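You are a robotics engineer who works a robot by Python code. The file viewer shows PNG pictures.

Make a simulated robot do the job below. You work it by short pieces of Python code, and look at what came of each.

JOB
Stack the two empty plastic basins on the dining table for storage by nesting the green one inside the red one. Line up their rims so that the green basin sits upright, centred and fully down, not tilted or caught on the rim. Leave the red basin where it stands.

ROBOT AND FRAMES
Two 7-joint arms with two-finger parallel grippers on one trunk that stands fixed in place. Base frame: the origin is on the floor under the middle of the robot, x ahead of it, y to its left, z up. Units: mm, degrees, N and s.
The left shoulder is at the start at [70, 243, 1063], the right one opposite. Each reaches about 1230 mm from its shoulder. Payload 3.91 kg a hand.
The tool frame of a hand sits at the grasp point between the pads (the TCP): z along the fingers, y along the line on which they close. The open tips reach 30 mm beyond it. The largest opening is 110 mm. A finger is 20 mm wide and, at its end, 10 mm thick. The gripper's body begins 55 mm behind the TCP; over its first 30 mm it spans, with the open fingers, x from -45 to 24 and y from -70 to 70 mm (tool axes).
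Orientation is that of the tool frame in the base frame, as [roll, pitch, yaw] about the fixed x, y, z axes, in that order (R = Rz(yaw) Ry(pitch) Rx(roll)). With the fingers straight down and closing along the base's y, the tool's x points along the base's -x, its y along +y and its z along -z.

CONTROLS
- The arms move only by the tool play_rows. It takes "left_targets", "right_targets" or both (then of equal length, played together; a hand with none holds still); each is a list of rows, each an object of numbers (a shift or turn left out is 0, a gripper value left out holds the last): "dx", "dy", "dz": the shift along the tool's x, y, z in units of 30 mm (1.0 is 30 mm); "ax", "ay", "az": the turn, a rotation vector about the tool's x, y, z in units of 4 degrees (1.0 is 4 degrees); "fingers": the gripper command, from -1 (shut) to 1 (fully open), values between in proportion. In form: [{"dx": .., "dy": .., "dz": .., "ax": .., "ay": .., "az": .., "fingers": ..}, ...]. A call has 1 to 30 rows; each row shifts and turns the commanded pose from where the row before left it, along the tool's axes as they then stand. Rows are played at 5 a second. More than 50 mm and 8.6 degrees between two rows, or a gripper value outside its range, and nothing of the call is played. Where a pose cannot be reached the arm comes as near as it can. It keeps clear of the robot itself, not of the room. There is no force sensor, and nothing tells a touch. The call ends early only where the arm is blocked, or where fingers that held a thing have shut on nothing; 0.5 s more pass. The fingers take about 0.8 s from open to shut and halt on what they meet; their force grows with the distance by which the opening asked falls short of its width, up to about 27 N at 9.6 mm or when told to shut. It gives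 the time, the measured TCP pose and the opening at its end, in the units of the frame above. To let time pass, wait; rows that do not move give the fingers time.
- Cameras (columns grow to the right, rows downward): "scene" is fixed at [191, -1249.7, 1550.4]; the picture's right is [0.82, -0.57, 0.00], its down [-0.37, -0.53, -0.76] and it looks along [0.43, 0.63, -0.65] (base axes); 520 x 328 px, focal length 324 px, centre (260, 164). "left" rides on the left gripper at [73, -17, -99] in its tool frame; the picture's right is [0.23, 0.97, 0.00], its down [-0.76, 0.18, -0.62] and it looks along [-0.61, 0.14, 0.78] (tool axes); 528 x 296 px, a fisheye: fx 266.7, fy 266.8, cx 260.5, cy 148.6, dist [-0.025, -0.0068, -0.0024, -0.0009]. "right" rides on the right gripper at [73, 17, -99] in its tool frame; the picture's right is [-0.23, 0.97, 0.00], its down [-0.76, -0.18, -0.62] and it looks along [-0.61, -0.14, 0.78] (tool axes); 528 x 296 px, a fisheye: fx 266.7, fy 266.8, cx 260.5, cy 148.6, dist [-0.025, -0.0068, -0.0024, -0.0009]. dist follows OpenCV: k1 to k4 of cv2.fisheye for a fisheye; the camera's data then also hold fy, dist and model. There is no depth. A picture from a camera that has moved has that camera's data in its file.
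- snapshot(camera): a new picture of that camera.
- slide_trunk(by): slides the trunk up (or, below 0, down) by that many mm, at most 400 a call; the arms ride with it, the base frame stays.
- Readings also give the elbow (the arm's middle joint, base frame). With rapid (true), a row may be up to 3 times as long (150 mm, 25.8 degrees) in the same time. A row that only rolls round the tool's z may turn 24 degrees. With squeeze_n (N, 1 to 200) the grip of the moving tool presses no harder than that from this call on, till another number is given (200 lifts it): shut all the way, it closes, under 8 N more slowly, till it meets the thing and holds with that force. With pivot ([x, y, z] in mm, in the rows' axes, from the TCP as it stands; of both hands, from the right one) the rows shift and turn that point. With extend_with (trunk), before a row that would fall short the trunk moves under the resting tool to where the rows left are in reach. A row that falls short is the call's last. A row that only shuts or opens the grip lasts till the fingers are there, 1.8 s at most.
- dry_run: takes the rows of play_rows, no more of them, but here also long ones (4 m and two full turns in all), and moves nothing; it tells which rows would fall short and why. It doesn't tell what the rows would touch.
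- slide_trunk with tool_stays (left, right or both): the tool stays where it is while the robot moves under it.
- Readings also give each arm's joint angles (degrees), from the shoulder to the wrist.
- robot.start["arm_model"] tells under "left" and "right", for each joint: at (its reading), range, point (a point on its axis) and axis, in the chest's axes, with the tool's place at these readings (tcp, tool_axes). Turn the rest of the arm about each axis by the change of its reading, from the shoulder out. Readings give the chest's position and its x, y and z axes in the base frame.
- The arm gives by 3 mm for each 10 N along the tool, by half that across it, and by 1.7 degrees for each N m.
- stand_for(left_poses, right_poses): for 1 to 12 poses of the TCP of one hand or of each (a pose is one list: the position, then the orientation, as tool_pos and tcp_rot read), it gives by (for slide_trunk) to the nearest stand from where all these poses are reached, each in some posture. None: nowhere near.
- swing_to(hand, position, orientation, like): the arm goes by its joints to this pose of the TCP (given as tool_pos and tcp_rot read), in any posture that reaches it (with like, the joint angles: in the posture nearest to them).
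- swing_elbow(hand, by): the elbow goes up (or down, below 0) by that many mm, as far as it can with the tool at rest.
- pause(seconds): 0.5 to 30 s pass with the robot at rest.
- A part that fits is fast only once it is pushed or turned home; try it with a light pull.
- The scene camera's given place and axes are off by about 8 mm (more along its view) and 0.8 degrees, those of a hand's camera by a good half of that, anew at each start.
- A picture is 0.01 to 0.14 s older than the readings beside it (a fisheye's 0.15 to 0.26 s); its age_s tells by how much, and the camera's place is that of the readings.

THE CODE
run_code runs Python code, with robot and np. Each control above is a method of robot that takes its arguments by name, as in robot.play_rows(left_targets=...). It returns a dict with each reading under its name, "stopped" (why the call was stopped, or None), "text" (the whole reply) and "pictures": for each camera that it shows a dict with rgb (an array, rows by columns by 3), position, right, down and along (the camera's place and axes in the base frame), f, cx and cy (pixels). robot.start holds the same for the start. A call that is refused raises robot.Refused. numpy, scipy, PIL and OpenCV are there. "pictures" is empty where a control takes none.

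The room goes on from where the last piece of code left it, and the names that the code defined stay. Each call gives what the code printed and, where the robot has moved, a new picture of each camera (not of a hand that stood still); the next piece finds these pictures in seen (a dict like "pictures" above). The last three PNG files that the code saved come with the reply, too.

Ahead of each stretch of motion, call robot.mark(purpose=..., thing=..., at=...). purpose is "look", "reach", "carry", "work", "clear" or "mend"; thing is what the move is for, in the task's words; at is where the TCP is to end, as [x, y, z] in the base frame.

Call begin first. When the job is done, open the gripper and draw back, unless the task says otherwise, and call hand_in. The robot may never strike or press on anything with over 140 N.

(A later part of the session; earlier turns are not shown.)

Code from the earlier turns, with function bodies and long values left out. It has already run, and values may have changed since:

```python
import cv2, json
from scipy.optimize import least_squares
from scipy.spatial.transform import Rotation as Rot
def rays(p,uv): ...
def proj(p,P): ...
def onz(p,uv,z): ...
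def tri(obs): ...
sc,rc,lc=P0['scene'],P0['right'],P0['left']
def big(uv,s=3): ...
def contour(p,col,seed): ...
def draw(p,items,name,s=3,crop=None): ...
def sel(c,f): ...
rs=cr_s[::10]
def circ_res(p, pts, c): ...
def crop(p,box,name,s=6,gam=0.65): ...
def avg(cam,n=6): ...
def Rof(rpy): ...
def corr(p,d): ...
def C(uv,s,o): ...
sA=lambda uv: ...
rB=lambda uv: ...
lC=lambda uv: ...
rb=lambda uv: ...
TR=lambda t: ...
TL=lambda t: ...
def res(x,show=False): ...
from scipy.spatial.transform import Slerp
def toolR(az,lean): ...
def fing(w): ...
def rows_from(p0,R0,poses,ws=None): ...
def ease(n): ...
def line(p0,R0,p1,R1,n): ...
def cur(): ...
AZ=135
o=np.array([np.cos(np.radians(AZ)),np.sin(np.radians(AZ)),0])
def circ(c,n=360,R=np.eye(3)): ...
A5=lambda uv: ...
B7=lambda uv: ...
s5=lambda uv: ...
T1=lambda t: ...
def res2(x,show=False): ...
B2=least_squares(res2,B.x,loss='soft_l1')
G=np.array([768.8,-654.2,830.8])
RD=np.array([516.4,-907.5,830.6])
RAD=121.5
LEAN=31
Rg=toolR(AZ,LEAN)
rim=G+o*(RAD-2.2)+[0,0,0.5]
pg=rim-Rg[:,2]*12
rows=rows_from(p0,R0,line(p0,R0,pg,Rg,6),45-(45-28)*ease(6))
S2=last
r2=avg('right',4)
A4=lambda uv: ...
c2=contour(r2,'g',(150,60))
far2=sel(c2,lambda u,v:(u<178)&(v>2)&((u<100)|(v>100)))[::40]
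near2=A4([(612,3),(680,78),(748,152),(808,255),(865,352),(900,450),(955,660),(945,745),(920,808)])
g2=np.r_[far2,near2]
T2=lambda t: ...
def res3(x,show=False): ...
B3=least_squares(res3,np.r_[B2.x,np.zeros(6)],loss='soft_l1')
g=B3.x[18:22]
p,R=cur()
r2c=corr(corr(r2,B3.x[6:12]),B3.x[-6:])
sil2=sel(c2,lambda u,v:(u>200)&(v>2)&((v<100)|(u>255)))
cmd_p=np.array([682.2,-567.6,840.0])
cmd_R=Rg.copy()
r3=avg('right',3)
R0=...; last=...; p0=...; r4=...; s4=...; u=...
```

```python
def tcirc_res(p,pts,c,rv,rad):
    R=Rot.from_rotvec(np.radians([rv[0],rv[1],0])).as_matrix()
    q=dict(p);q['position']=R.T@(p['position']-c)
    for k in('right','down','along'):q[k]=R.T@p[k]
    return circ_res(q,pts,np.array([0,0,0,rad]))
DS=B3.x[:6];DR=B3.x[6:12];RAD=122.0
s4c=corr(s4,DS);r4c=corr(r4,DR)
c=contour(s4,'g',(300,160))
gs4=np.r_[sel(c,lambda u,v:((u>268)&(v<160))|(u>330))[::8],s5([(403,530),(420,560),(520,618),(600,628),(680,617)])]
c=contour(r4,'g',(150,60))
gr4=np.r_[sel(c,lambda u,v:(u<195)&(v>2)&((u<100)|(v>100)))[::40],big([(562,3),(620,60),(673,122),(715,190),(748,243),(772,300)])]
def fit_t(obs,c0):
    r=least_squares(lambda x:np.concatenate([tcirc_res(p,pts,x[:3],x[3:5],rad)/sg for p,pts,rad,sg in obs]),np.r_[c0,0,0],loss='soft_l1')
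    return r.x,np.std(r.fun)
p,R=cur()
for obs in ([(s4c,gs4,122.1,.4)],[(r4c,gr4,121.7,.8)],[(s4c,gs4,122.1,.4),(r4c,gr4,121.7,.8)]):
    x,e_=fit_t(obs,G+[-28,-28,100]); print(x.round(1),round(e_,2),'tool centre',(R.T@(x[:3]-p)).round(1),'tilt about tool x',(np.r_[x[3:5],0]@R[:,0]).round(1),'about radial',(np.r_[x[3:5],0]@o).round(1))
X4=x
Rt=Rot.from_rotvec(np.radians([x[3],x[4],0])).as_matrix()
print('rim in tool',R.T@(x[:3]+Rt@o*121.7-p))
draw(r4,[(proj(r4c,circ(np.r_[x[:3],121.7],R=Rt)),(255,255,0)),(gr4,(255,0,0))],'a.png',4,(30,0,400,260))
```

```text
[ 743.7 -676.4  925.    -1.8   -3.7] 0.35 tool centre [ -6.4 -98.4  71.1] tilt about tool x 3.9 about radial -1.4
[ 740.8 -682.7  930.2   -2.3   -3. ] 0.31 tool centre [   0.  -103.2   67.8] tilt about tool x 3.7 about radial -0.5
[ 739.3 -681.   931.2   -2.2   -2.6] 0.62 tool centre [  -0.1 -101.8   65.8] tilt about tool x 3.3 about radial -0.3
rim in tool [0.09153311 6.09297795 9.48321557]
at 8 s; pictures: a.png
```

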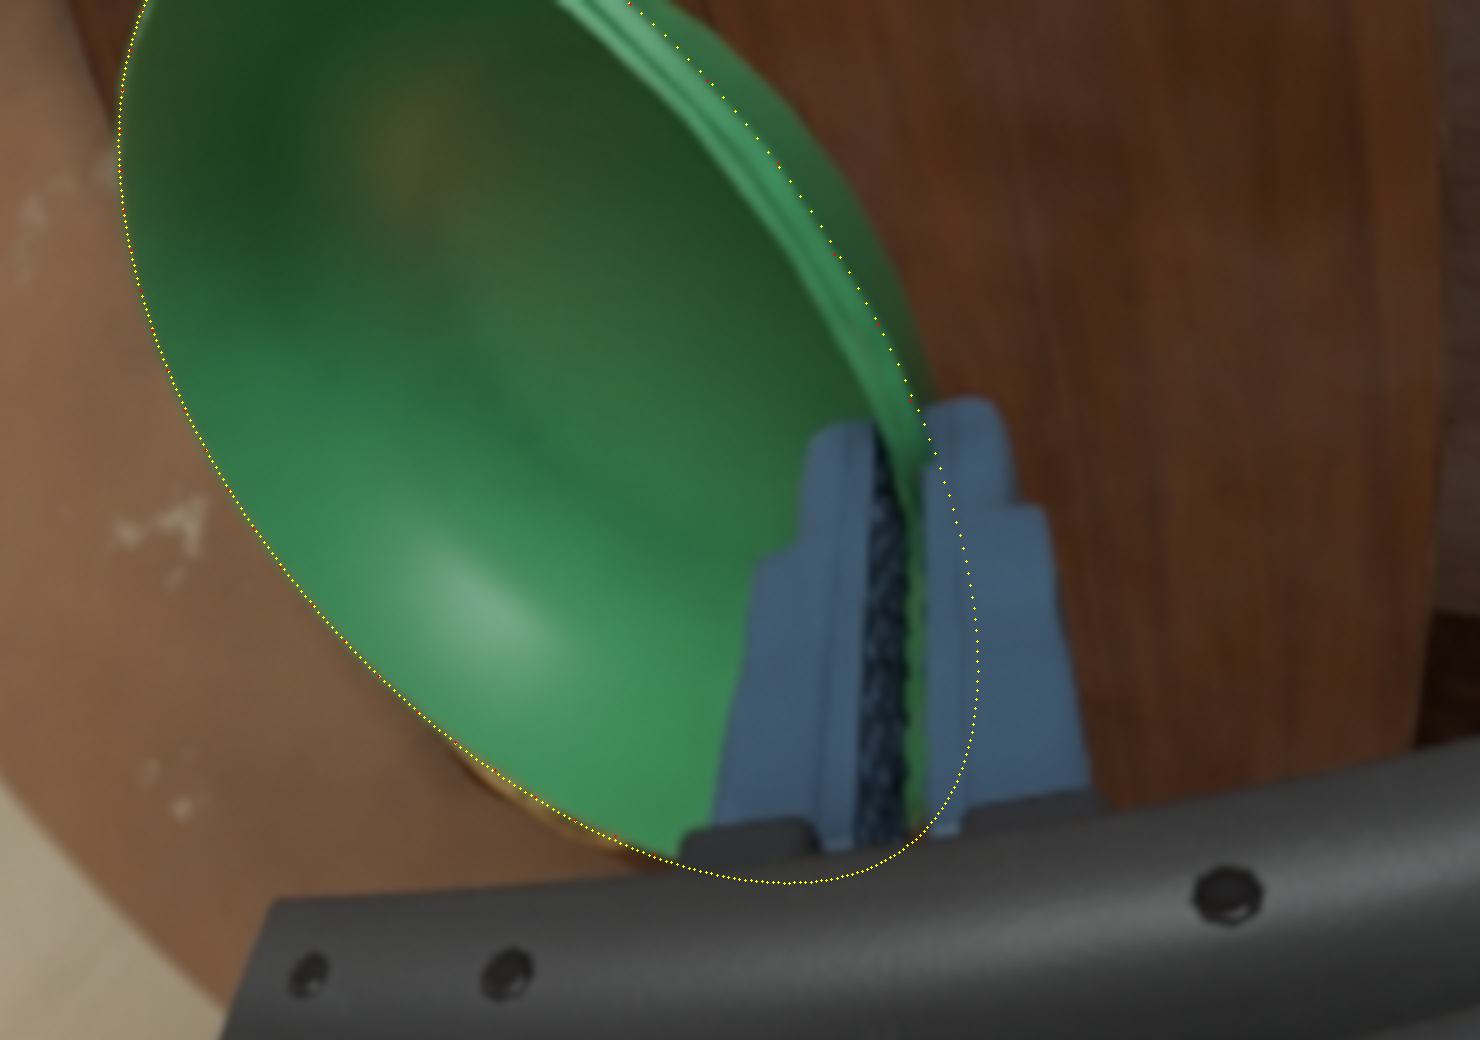

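```python
cmd_p=cmd_p+[0,0,95]+u*40
ct=np.array([0,-102.5,67.])
TH=3.3
Rp=toolR(AZ,31-3.6-TH)
RD=np.array([516.2,-907.6,830.2])
c_start=cmd_p+Rg@ct; c_end=RD+[0,0,42]
n=16;t=np.arange(1,n+1)
ss=lambda x:(lambda y:y*y*(3-2*y))(np.clip(x,0,1))
sh=ss(t/13);sv=ss((t-8.5)/7.5)
sl=Slerp([0,1],Rot.from_matrix([Rg,Rp]))
path=[]
for a,b in zip(sh,sv):
    c=np.r_[c_start[:2]+(c_end-c_start)[:2]*a,c_start[2]+(c_end-c_start)[2]*b]
    Q=sl(a).as_matrix();path.append((c-Q@ct,Q));print(np.linalg.norm((c-RD)[:2]).round(),(c-RD)[2].round(),end=' | ')
rows=rows_from(cmd_p,cmd_R,path)
dr=robot.dry_run(right_targets=rows)['text'];print(dr)
if 'every row' in dr:
    robot.mark(purpose='carry',thing='green basin',at=[float(v) for v in RD+[0,0,19]-Rp@ct])
    last=robot.play_rows(right_targets=rows);cmd_p,cmd_R=path[-1];print(cmd_p,Rot.from_matrix(Rp).as_euler('xyz',degrees=True));print(last['text'])
    S5=last;r5=avg('right',6);s5_=avg('scene',6)
    crop(r5,(0,0,528,296),'a.png',3,0.9);crop(s5_,(180,150,380,328),'b.png',7,0.8)
```

```text
312.0 100.0 | 298.0 100.0 | 275.0 100.0 | 246.0 100.0 | 213.0 100.0 | 177.0 100.0 | 141.0 100.0 | 105.0 100.0 | 72.0 99.0 | 43.0 94.0 | 20.0 85.0 | 5.0 74.0 | 0.0 62.0 | 0.0 52.0 | 0.0 45.0 | 0.0 42.0 | every row is in reach
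[ 430.69407131 -822.09407131  891.50601769] [-155.9    0.  -135. ]
time: 11.8
left_tool_pos: [673.2, -97.0, 1150.3]
left_tcp_rot: [179.8, -0.1, -179.9]
left_grip_width: 110.3
left_joint angles: [95.1, 15.3, -64.8, 98.1, 99.1, -115.3, 85.9]
left_elbow: [597.7, 356.2, 1127.9]
right_tool_pos: [428.0, -822.0, 893.0]
right_tcp_rot: [-156.0, 0.1, -135.1]
right_grip_width: 5.2
right_joint angles: [28.7, 126.7, -57.7, 118.3, 86.7, -40.3, -33.0]
right_elbow: [-55.8, -693.1, 1334.2]
right joints allow a turn about the tool's z of: [200.0, -130.0]
trunk travel left (down, up): [-508.0, 432.0]
chest position: [7.3, -5.2, 1063.0]
chest axes: [[1.0, 0.0, -0.0067], [0.0, 1.0, 0.0047], [0.0067, -0.0047, 1.0]]
at 12 s; pictures: scene, right, a.png, b.png
```

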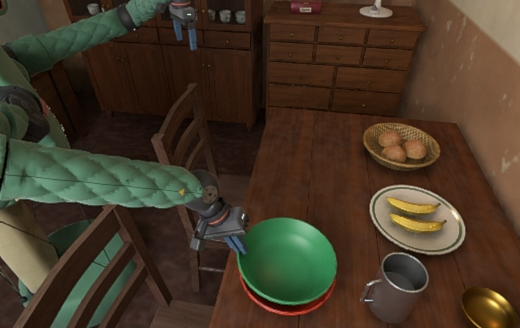

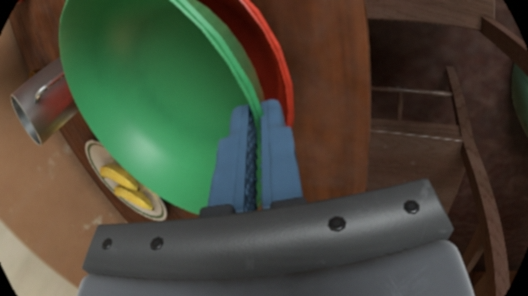

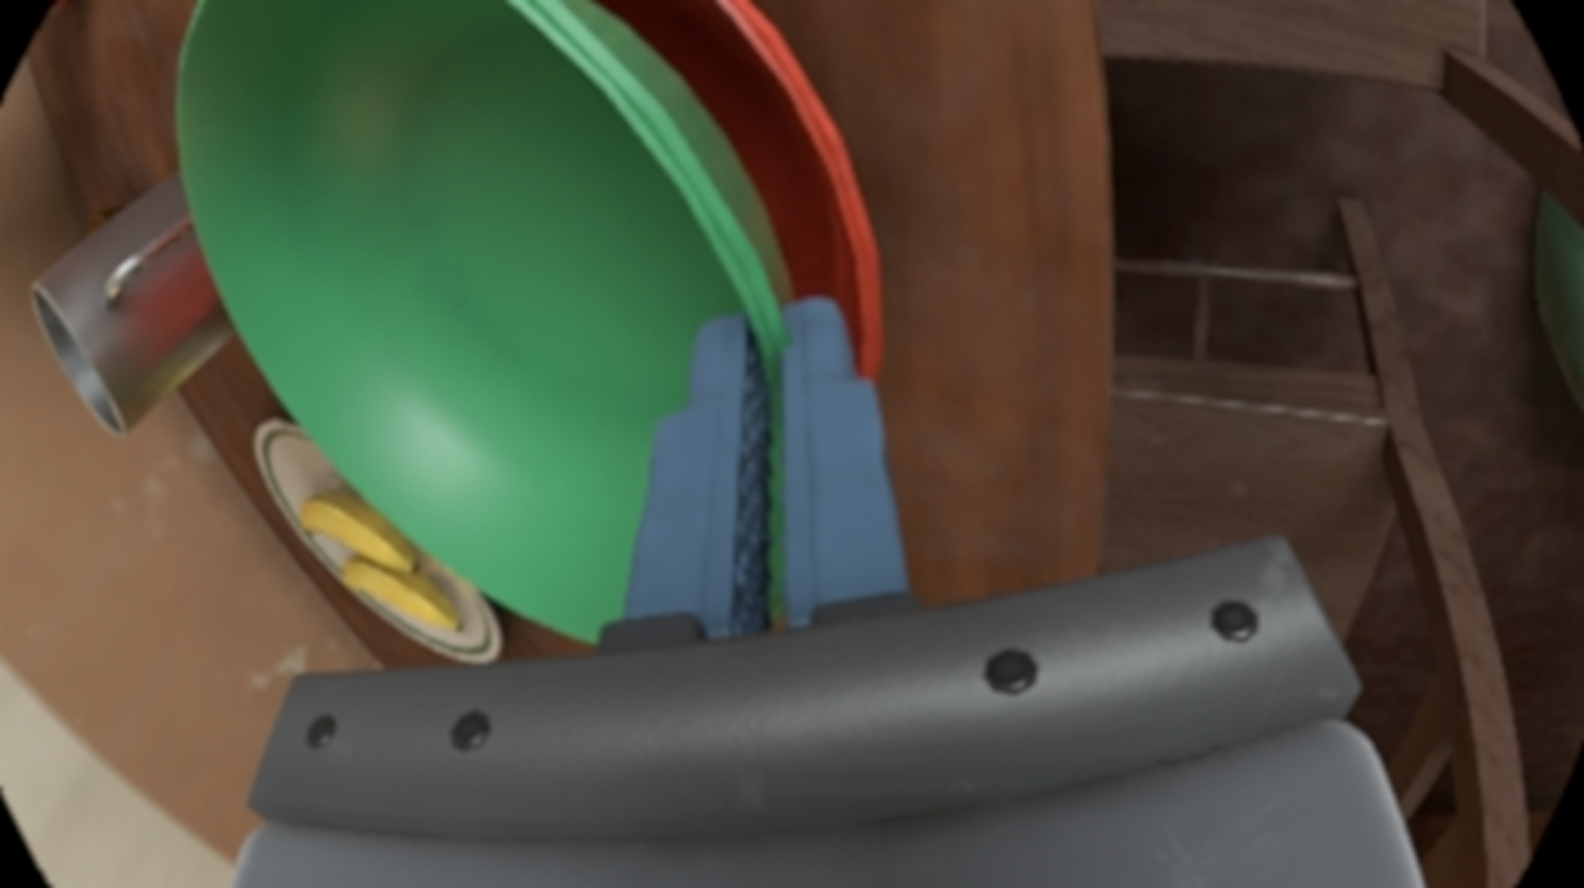

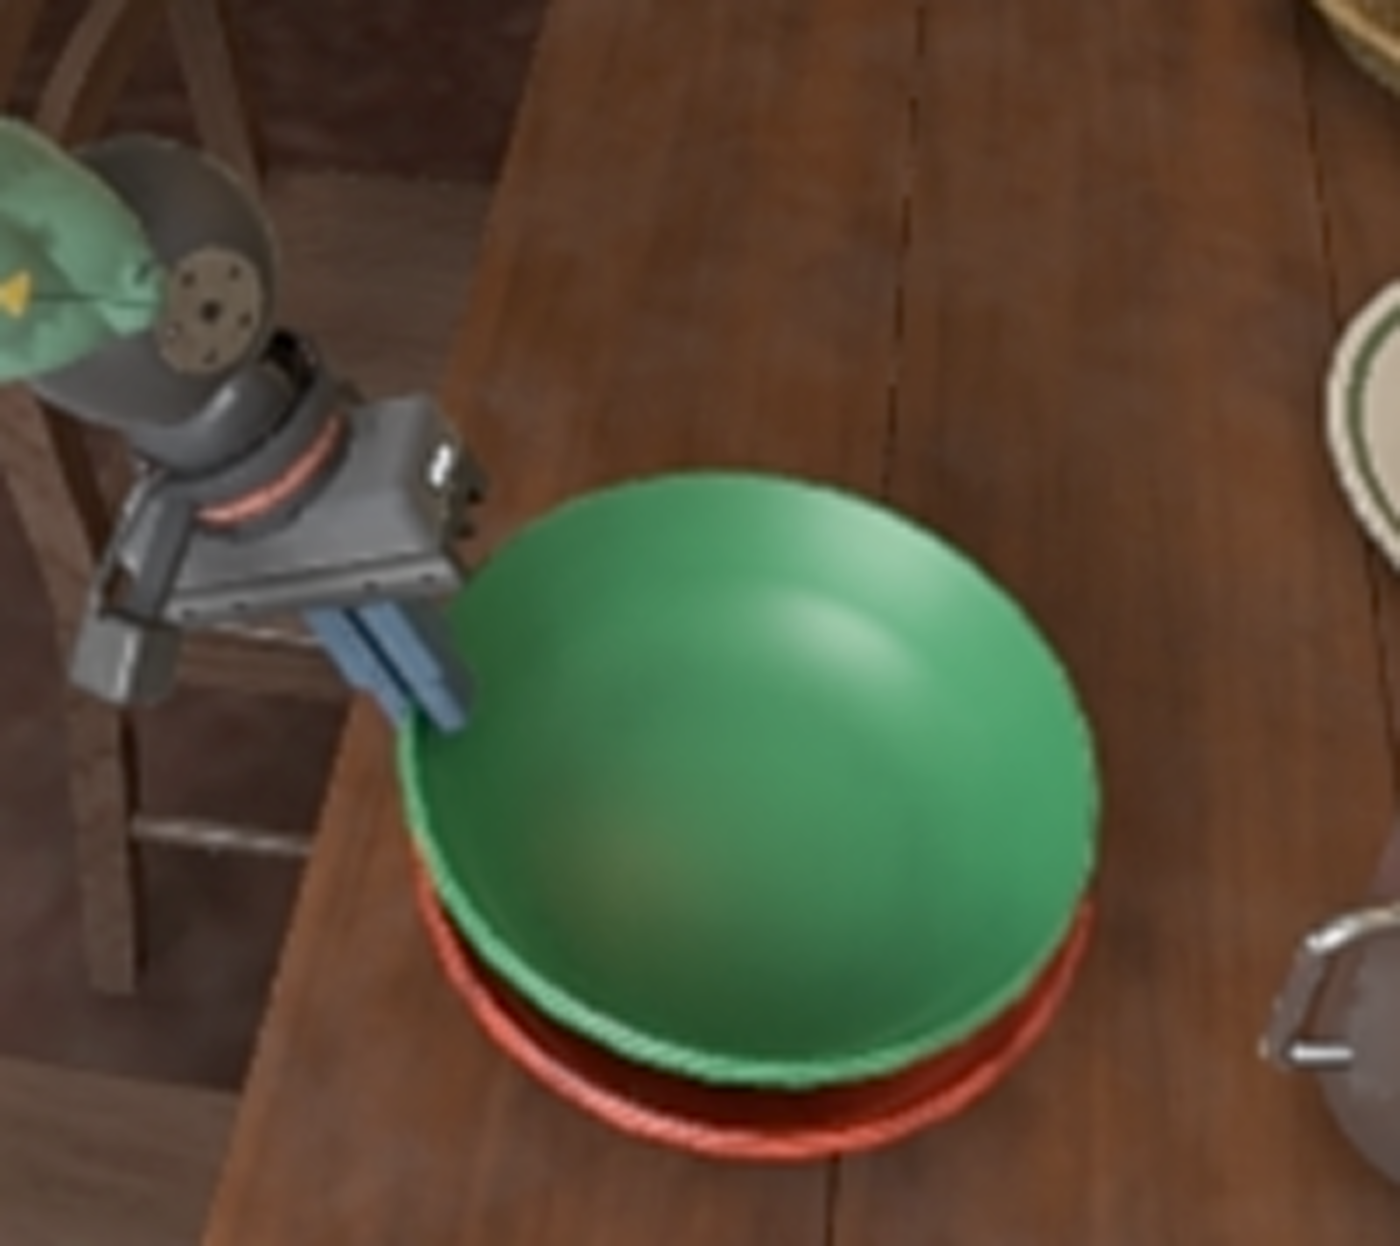

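```python
s5c=corr(s5_,DS);r5c=corr(r5,DR);scc=corr(sc,DS)
c=contour(s5_,'g',(290,260)); gs5=sel(c,lambda u,v:(u>250)|((v>256)&(v<266))|(v>280))[::10]
c=contour(r5,'g',(150,60))
gr5=np.r_[sel(c,lambda u,v:(u<195)&(v>2)&((u<100)|(v>100)))[::40],big([(562,3),(620,60),(673,122),(715,190),(748,243),(772,300)])]
c=contour(r5,'r',(283,70)); 
rr5=np.array([c[np.abs(c[:,1]-v)<.2][np.argmax(c[np.abs(c[:,1]-v)<.2][:,0])] for v in range(2,120,6)])
p,R=cur()
for obs in ([(s5c,gs5,121.9,.4)],[(r5c,gr5,121.7,.8)],[(s5c,gs5,121.9,.4),(r5c,gr5,121.7,.8)]):
    x,e_=fit_t(obs,RD+[0,0,42]); print(x.round(1),round(e_,2),'tool centre',(R.T@(x[:3]-p)).round(1),'tilt about tool x',(np.r_[x[3:5],0]@R[:,0]).round(1),'about radial',(np.r_[x[3:5],0]@o).round(1))
X5=x
r=least_squares(lambda c:np.r_[circ_res(scc,rs,c)/.4,circ_res(r5c,rr5,c-[0,0,0,.3])/.8],np.r_[RD,122]);print('red',r.x.round(1),np.std(r.fun)); RD5=r.x
print('green-red',(X5[:3]-RD5[:3]).round(1),'radial',((X5[:3]-RD5[:3])@o).round(1),'tangent',((X5[:3]-RD5[:3])@R[:,0]).round(1))
print('red near rim in tool',R.T@(RD5[:3]+o*RD5[3]-p))
Rt=Rot.from_rotvec(np.radians([x[3],x[4],0])).as_matrix()
print('green near rim in tool',R.T@(x[:3]+Rt@o*121.7-p))
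draw(r5,[(proj(r5c,circ(np.r_[x[:3],121.7],R=Rt)),(255,255,0)),(proj(r5c,circ(RD5)),(0,255,255)),(rr5,(255,255,255))],'a.png',4,(30,0,400,260))
draw(s5_,[(proj(s5c,circ(np.r_[x[:3],121.9],120,R=Rt)),(255,255,0)),(proj(s5c,circ(RD5,120)),(0,255,255))],'b.png',8,(220,200,350,328))
```

```text
[ 518.5 -900.5  866.     1.9    0.8] 0.42 tool centre [ -8.6 -98.1  73.3] tilt about tool x -1.9 about radial -0.8
[ 513.  -907.4  872.6    2.4    1.5] 0.39 tool centre [   0.1 -101.8   67.7] tilt about tool x -2.8 about radial -0.6
[ 515.3 -903.2  872.4    1.5    1.8] 0.87 tool centre [  -4.5 -100.5   67.3] tilt about tool x -2.3 about radial 0.2
red [ 516.5 -906.9  828.8  122.5] 0.9957479321791088
green-red [-1.2  3.7 43.6] radial 3.5 tangent -1.8
red near rim in tool [-2.41297031 25.93957266 58.68626182]
green near rim in tool [-4.26400747  8.63497078 13.37951585]
at 12 s; pictures: a.png, b.png
```

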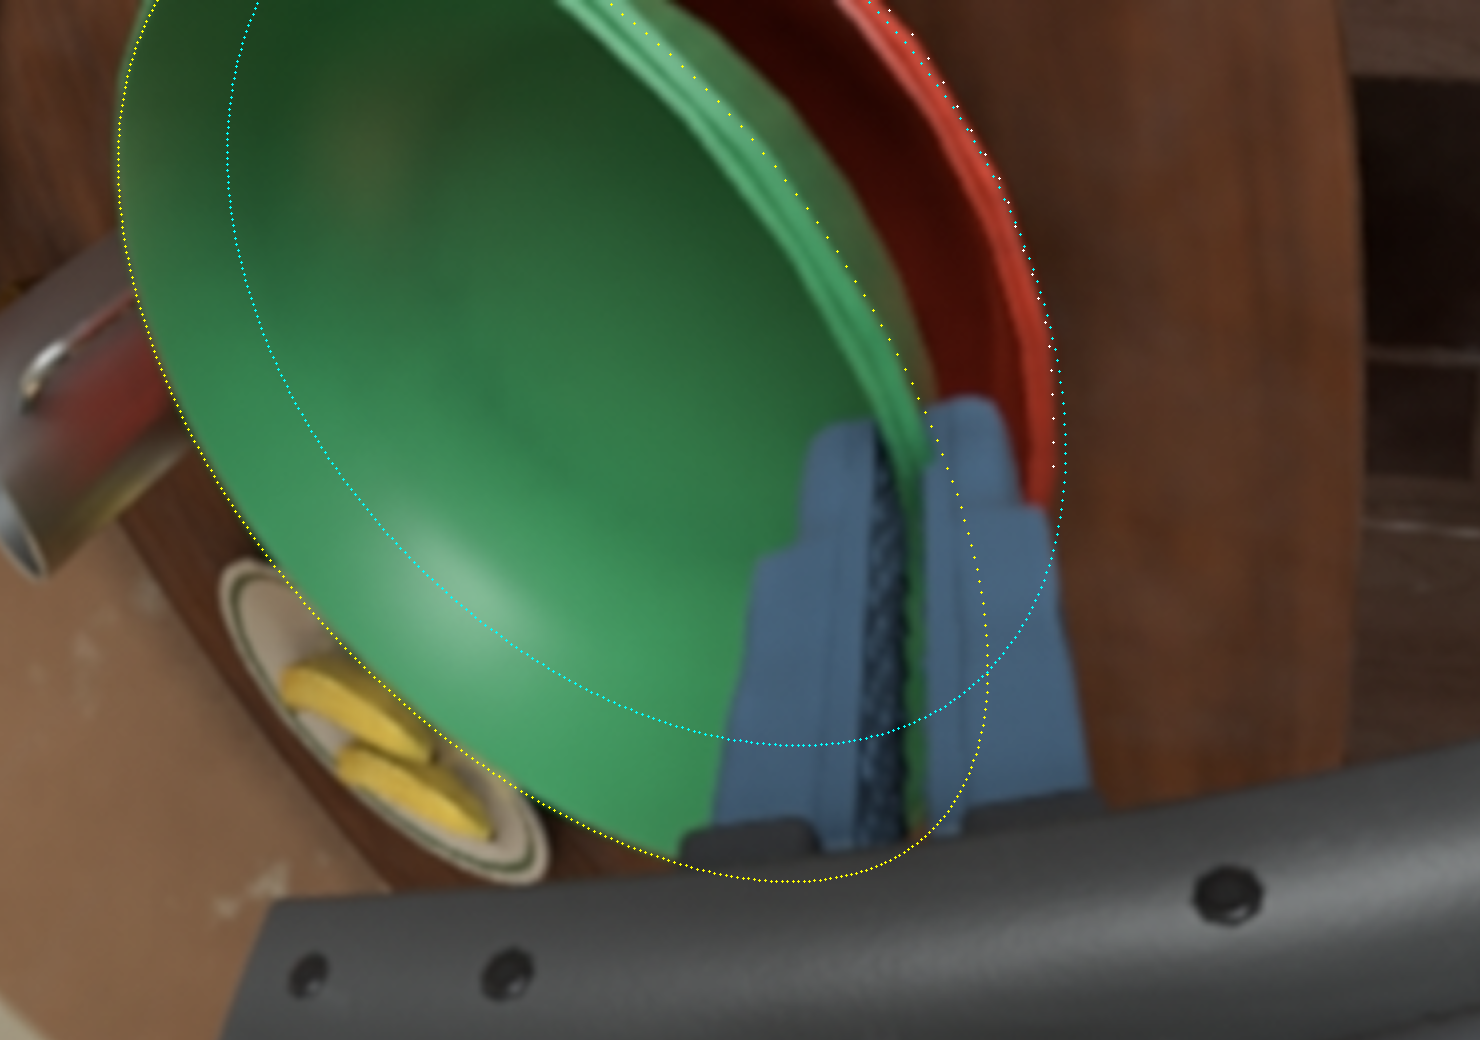

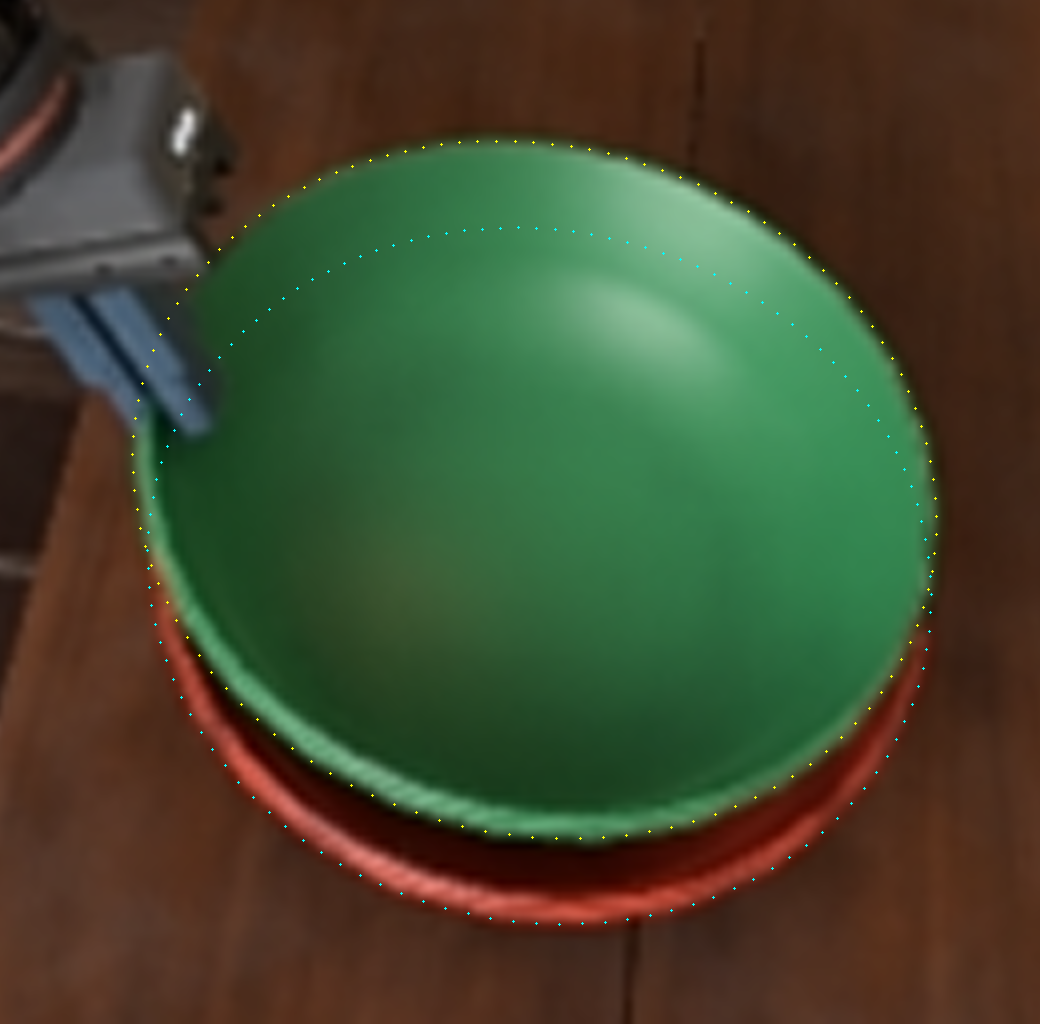

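```python
def local(s_,gs_,r_,gr_,rr_,c0,rs_=None):
    sC=corr(s_,DS);rC=corr(r_,DR)
    def f(x):
        rq=corr(rC,x[8:14]);red=np.r_[x[5:8],122.0+x[14]]
        return np.r_[tcirc_res(sC,gs_,x[:3],x[3:5],121.7+x[15])/.3*np.sqrt(15/len(gs_)),circ_res(sC,rs if rs_ is None else rs_,red)/.3*np.sqrt(15/len(rs)),
          tcirc_res(rq,gr_,x[:3],x[3:5],121.7)/.7,circ_res(rq,rr_,np.r_[x[5:8],121.7])/.7,x[8:14]/[3,3,3,.6,.6,.6],(x[7]-830)/2,x[14:16]/.7]
    r=least_squares(f,np.r_[c0,2,2,RD,np.zeros(8)],loss='soft_l1');x=r.x
    Cv=np.linalg.inv(r.jac.T@r.jac);J=np.zeros((3,16));J[:,:3]=np.eye(3);J[:,5:8]=-np.eye(3)
    A=np.array([o,Rp[:,0],[0,0,1]]);J=A@J
    print('green',x[:5].round(1),'red',x[5:8].round(1),'cam',x[8:].round(1),'rms',np.std(r.fun).round(2))
    print('green-red radial,tangent,up',(A@(x[:3]-x[5:8])).round(1),'sd',np.sqrt(np.diag(J@Cv@J.T)).round(1),'tilt about x, radial',(A[[1,0],:2]@x[3:5]).round(1))
    return x
L5=local(s5_,gs5,r5,gr5,rr5,RD+[0,0,42])
```

```text
green [ 514.9 -904.6  874.4    2.2    1.4] red [ 516.2 -907.2  829.4] cam [ 0.9  3.   0.8 -0.1  0.1 -0.6  0.3 -1. ] rms 0.38
green-red radial,tangent,up [ 2.7 -0.9 45. ] sd [0.4 1.1 1.6] tilt about x, radial [-2.6 -0.6]
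at 12 s; pictures: none, as the robot has not moved
```

```python
Rq=toolR(AZ,31-3.6-TH-0.6)
tgt=cmd_p+cmd_R@ct-o*1.8+Rp[:,0]*1.0+[0,0,-23]-Rq@ct
path=line(cmd_p,cmd_R,tgt,Rq,6)
last=robot.play_rows(right_targets=rows_from(cmd_p,cmd_R,path));cmd_p,cmd_R=path[-1];print(cmd_p);print(last['text'])
S6=last;r6=avg('right',6);s6=avg('scene',6)
crop(r6,(0,0,528,296),'a.png',3,0.9);crop(s6,(180,150,380,328),'b.png',7,0.8)
c=contour(s6,'g',(290,260)); gs6=sel(c,lambda u,v:(u>252)|(v>262))[::10]
c=contour(r6,'g',(150,60))
gr6=np.r_[sel(c,lambda u,v:(u<195)&(v>2)&((u<100)|(v>100)))[::40],big([(562,3),(620,60),(673,122),(715,190),(748,243),(772,300)])]
def redge(p,vs):
    im=cv2.resize(p['rgb'],None,fx=4,fy=4,interpolation=cv2.INTER_CUBIC).astype(float);m=(im[...,0]-im[...,1])>72
    out=[]
    for v in vs:
        w=np.nonzero(m[v*4+2,600:1400])[0]
        if len(w): out.append(((w.max()+600+.5)/4-.5,(v*4+2.5)/4-.5))
    return np.array(out)
rr6=redge(r6,range(2,96,5))
L6=local(s6,gs6,r6,gr6,rr6,RD+[0,0,20])
```

```text
[ 431.40739976 -824.22161333  869.77124542]
time: 13.3
left_tool_pos: [673.2, -97.2, 1150.3]
left_tcp_rot: [179.8, -0.1, -179.9]
left_grip_width: 110.3
left_joint angles: [95.1, 15.3, -64.8, 98.1, 99.1, -115.3, 86.0]
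left_elbow: [597.7, 356.2, 1127.9]
right_tool_pos: [430.0, -824.3, 871.8]
right_tcp_rot: [-156.5, 0.1, -134.9]
right_grip_width: 5.2
right_joint angles: [27.9, 125.1, -58.6, 117.7, 85.2, -39.6, -31.9]
right_elbow: [-47.4, -702.4, 1324.0]
right joints allow a turn about the tool's z of: [200.0, -140.0]
trunk travel left (down, up): [-508.0, 432.0]
chest position: [7.4, -5.3, 1063.0]
chest axes: [[1.0, 0.0, -0.0068], [0.0, 1.0, 0.0048], [0.0068, -0.0048, 1.0]]
green [ 516.4 -906.6  850.7    3.2    1.8] red [ 516.4 -907.   829.2] cam [ 1.9  2.7 -0.8 -0.3  0.2 -0.   0.3 -1.5] rms 0.39
green-red radial,tangent,up [ 0.3 -0.3 21.5] sd [0.4 1.1 1.5] tilt about x, radial [-3.5 -1. ]
at 13 s; pictures: scene, right, a.png, b.png
```

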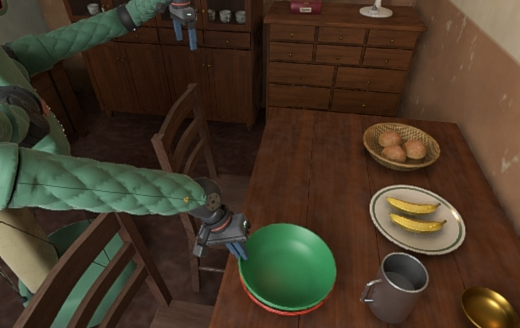

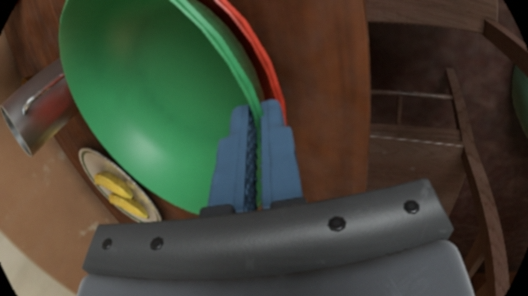

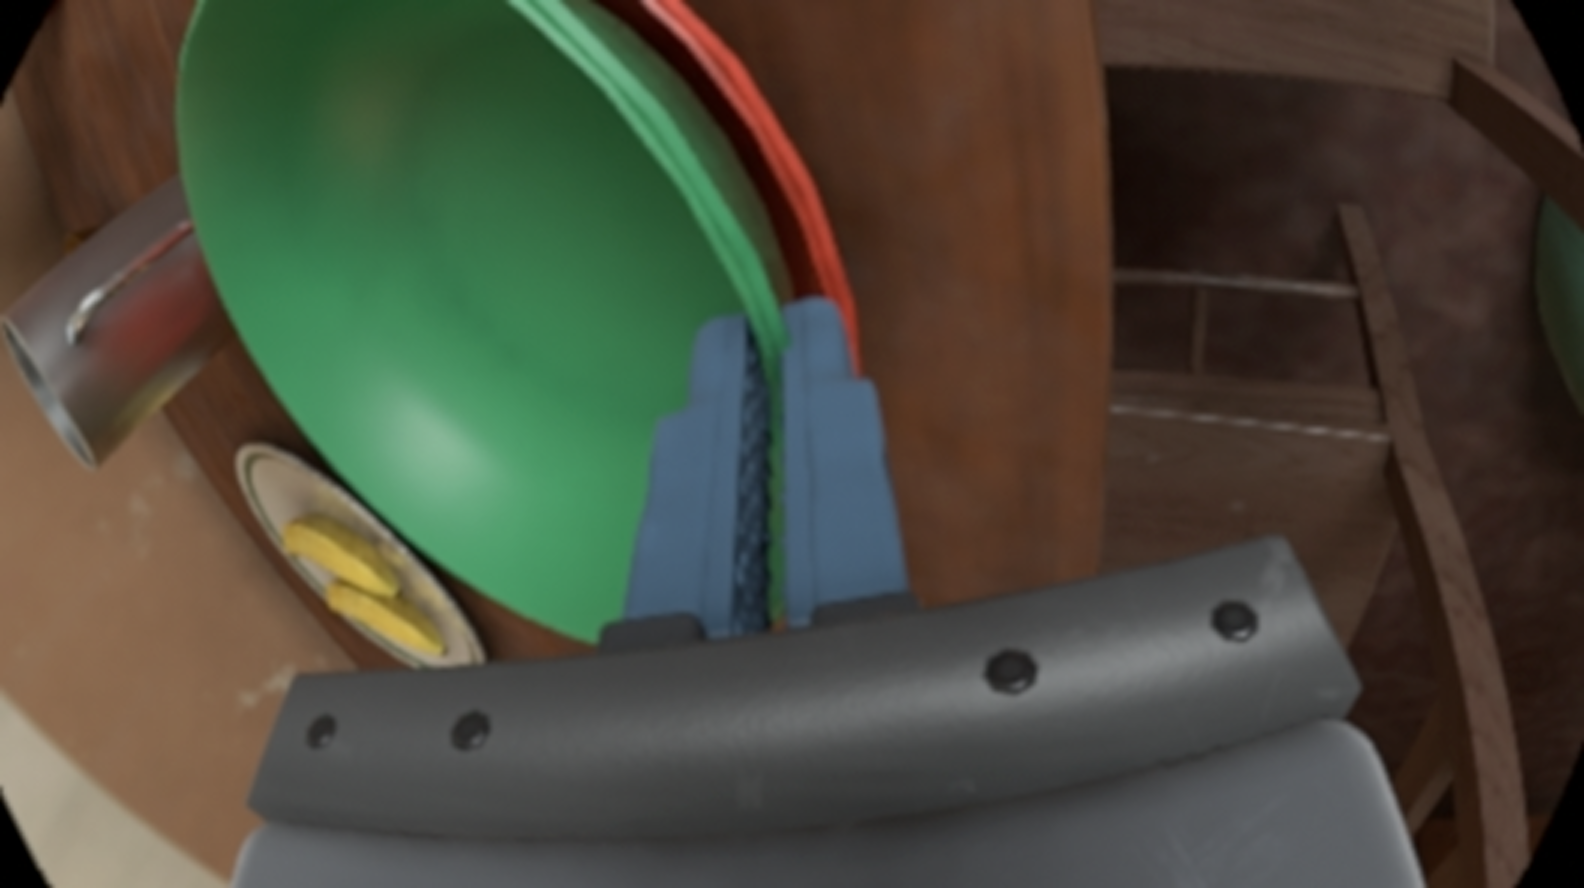

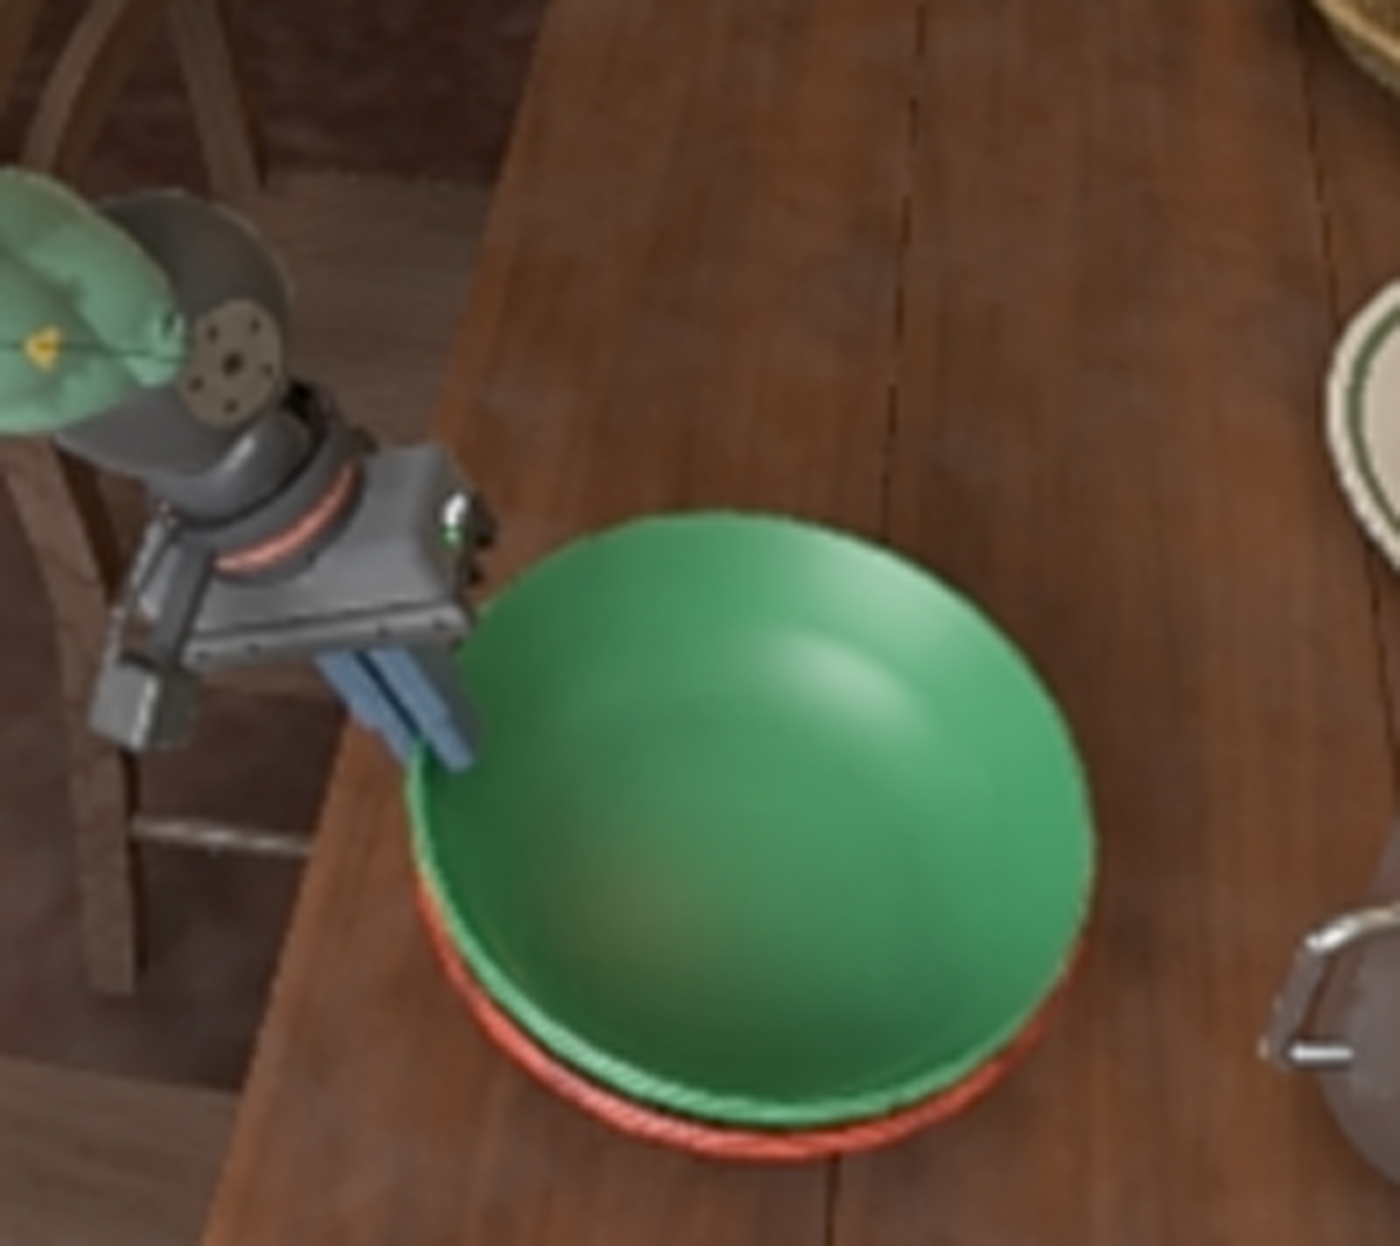

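```python
path=line(cmd_p,cmd_R,cmd_p+[0,0,-4],cmd_R,2)
last=robot.play_rows(right_targets=rows_from(cmd_p,cmd_R,path));cmd_p,cmd_R=path[-1];print(last['right_tool_pos'],last['right_tcp_rot'],last['right_grip_width'],last['stopped'])
r7=avg('right',3)
robot.mark(purpose='clear',thing='green basin',at=[float(v) for v in cmd_p-cmd_R[:,2]*110+[0,0,40]])
last=robot.play_rows(right_targets=[{'fingers':fing(13)},{'fingers':fing(17)},{'fingers':fing(22)},{'fingers':fing(28)}]);print(last['text'])
S8=last;r8=avg('right',6);s8=avg('scene',6)
crop(r7,(0,0,528,296),'c.png',3,0.9);crop(r8,(0,0,528,296),'a.png',3,0.9);crop(s8,(180,150,380,328),'b.png',7,0.8)
```

```text
[428.3, -823.7, 867.8] [-156.6, 0.1, -135.1] 5.2 None
time: 15.3
left_tool_pos: [673.2, -97.2, 1150.2]
left_tcp_rot: [179.8, -0.1, -179.9]
left_grip_width: 110.3
left_joint angles: [95.0, 15.3, -64.8, 98.1, 99.1, -115.3, 85.9]
left_elbow: [597.7, 356.2, 1127.9]
right_tool_pos: [428.0, -824.3, 867.8]
right_tcp_rot: [-156.6, 0.2, -135.0]
right_grip_width: 28.3
right_joint angles: [27.8, 124.9, -58.9, 117.6, 84.8, -39.3, -31.7]
right_elbow: [-47.9, -703.8, 1322.3]
right joints allow a turn about the tool's z of: [200.0, -140.0]
trunk travel left (down, up): [-508.0, 432.0]
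chest position: [7.3, -5.2, 1063.0]
chest axes: [[1.0, 0.0, -0.0067], [0.0, 1.0, 0.0047], [0.0067, -0.0047, 1.0]]
at 15 s; pictures: scene, right, c.png, a.png, b.png
```

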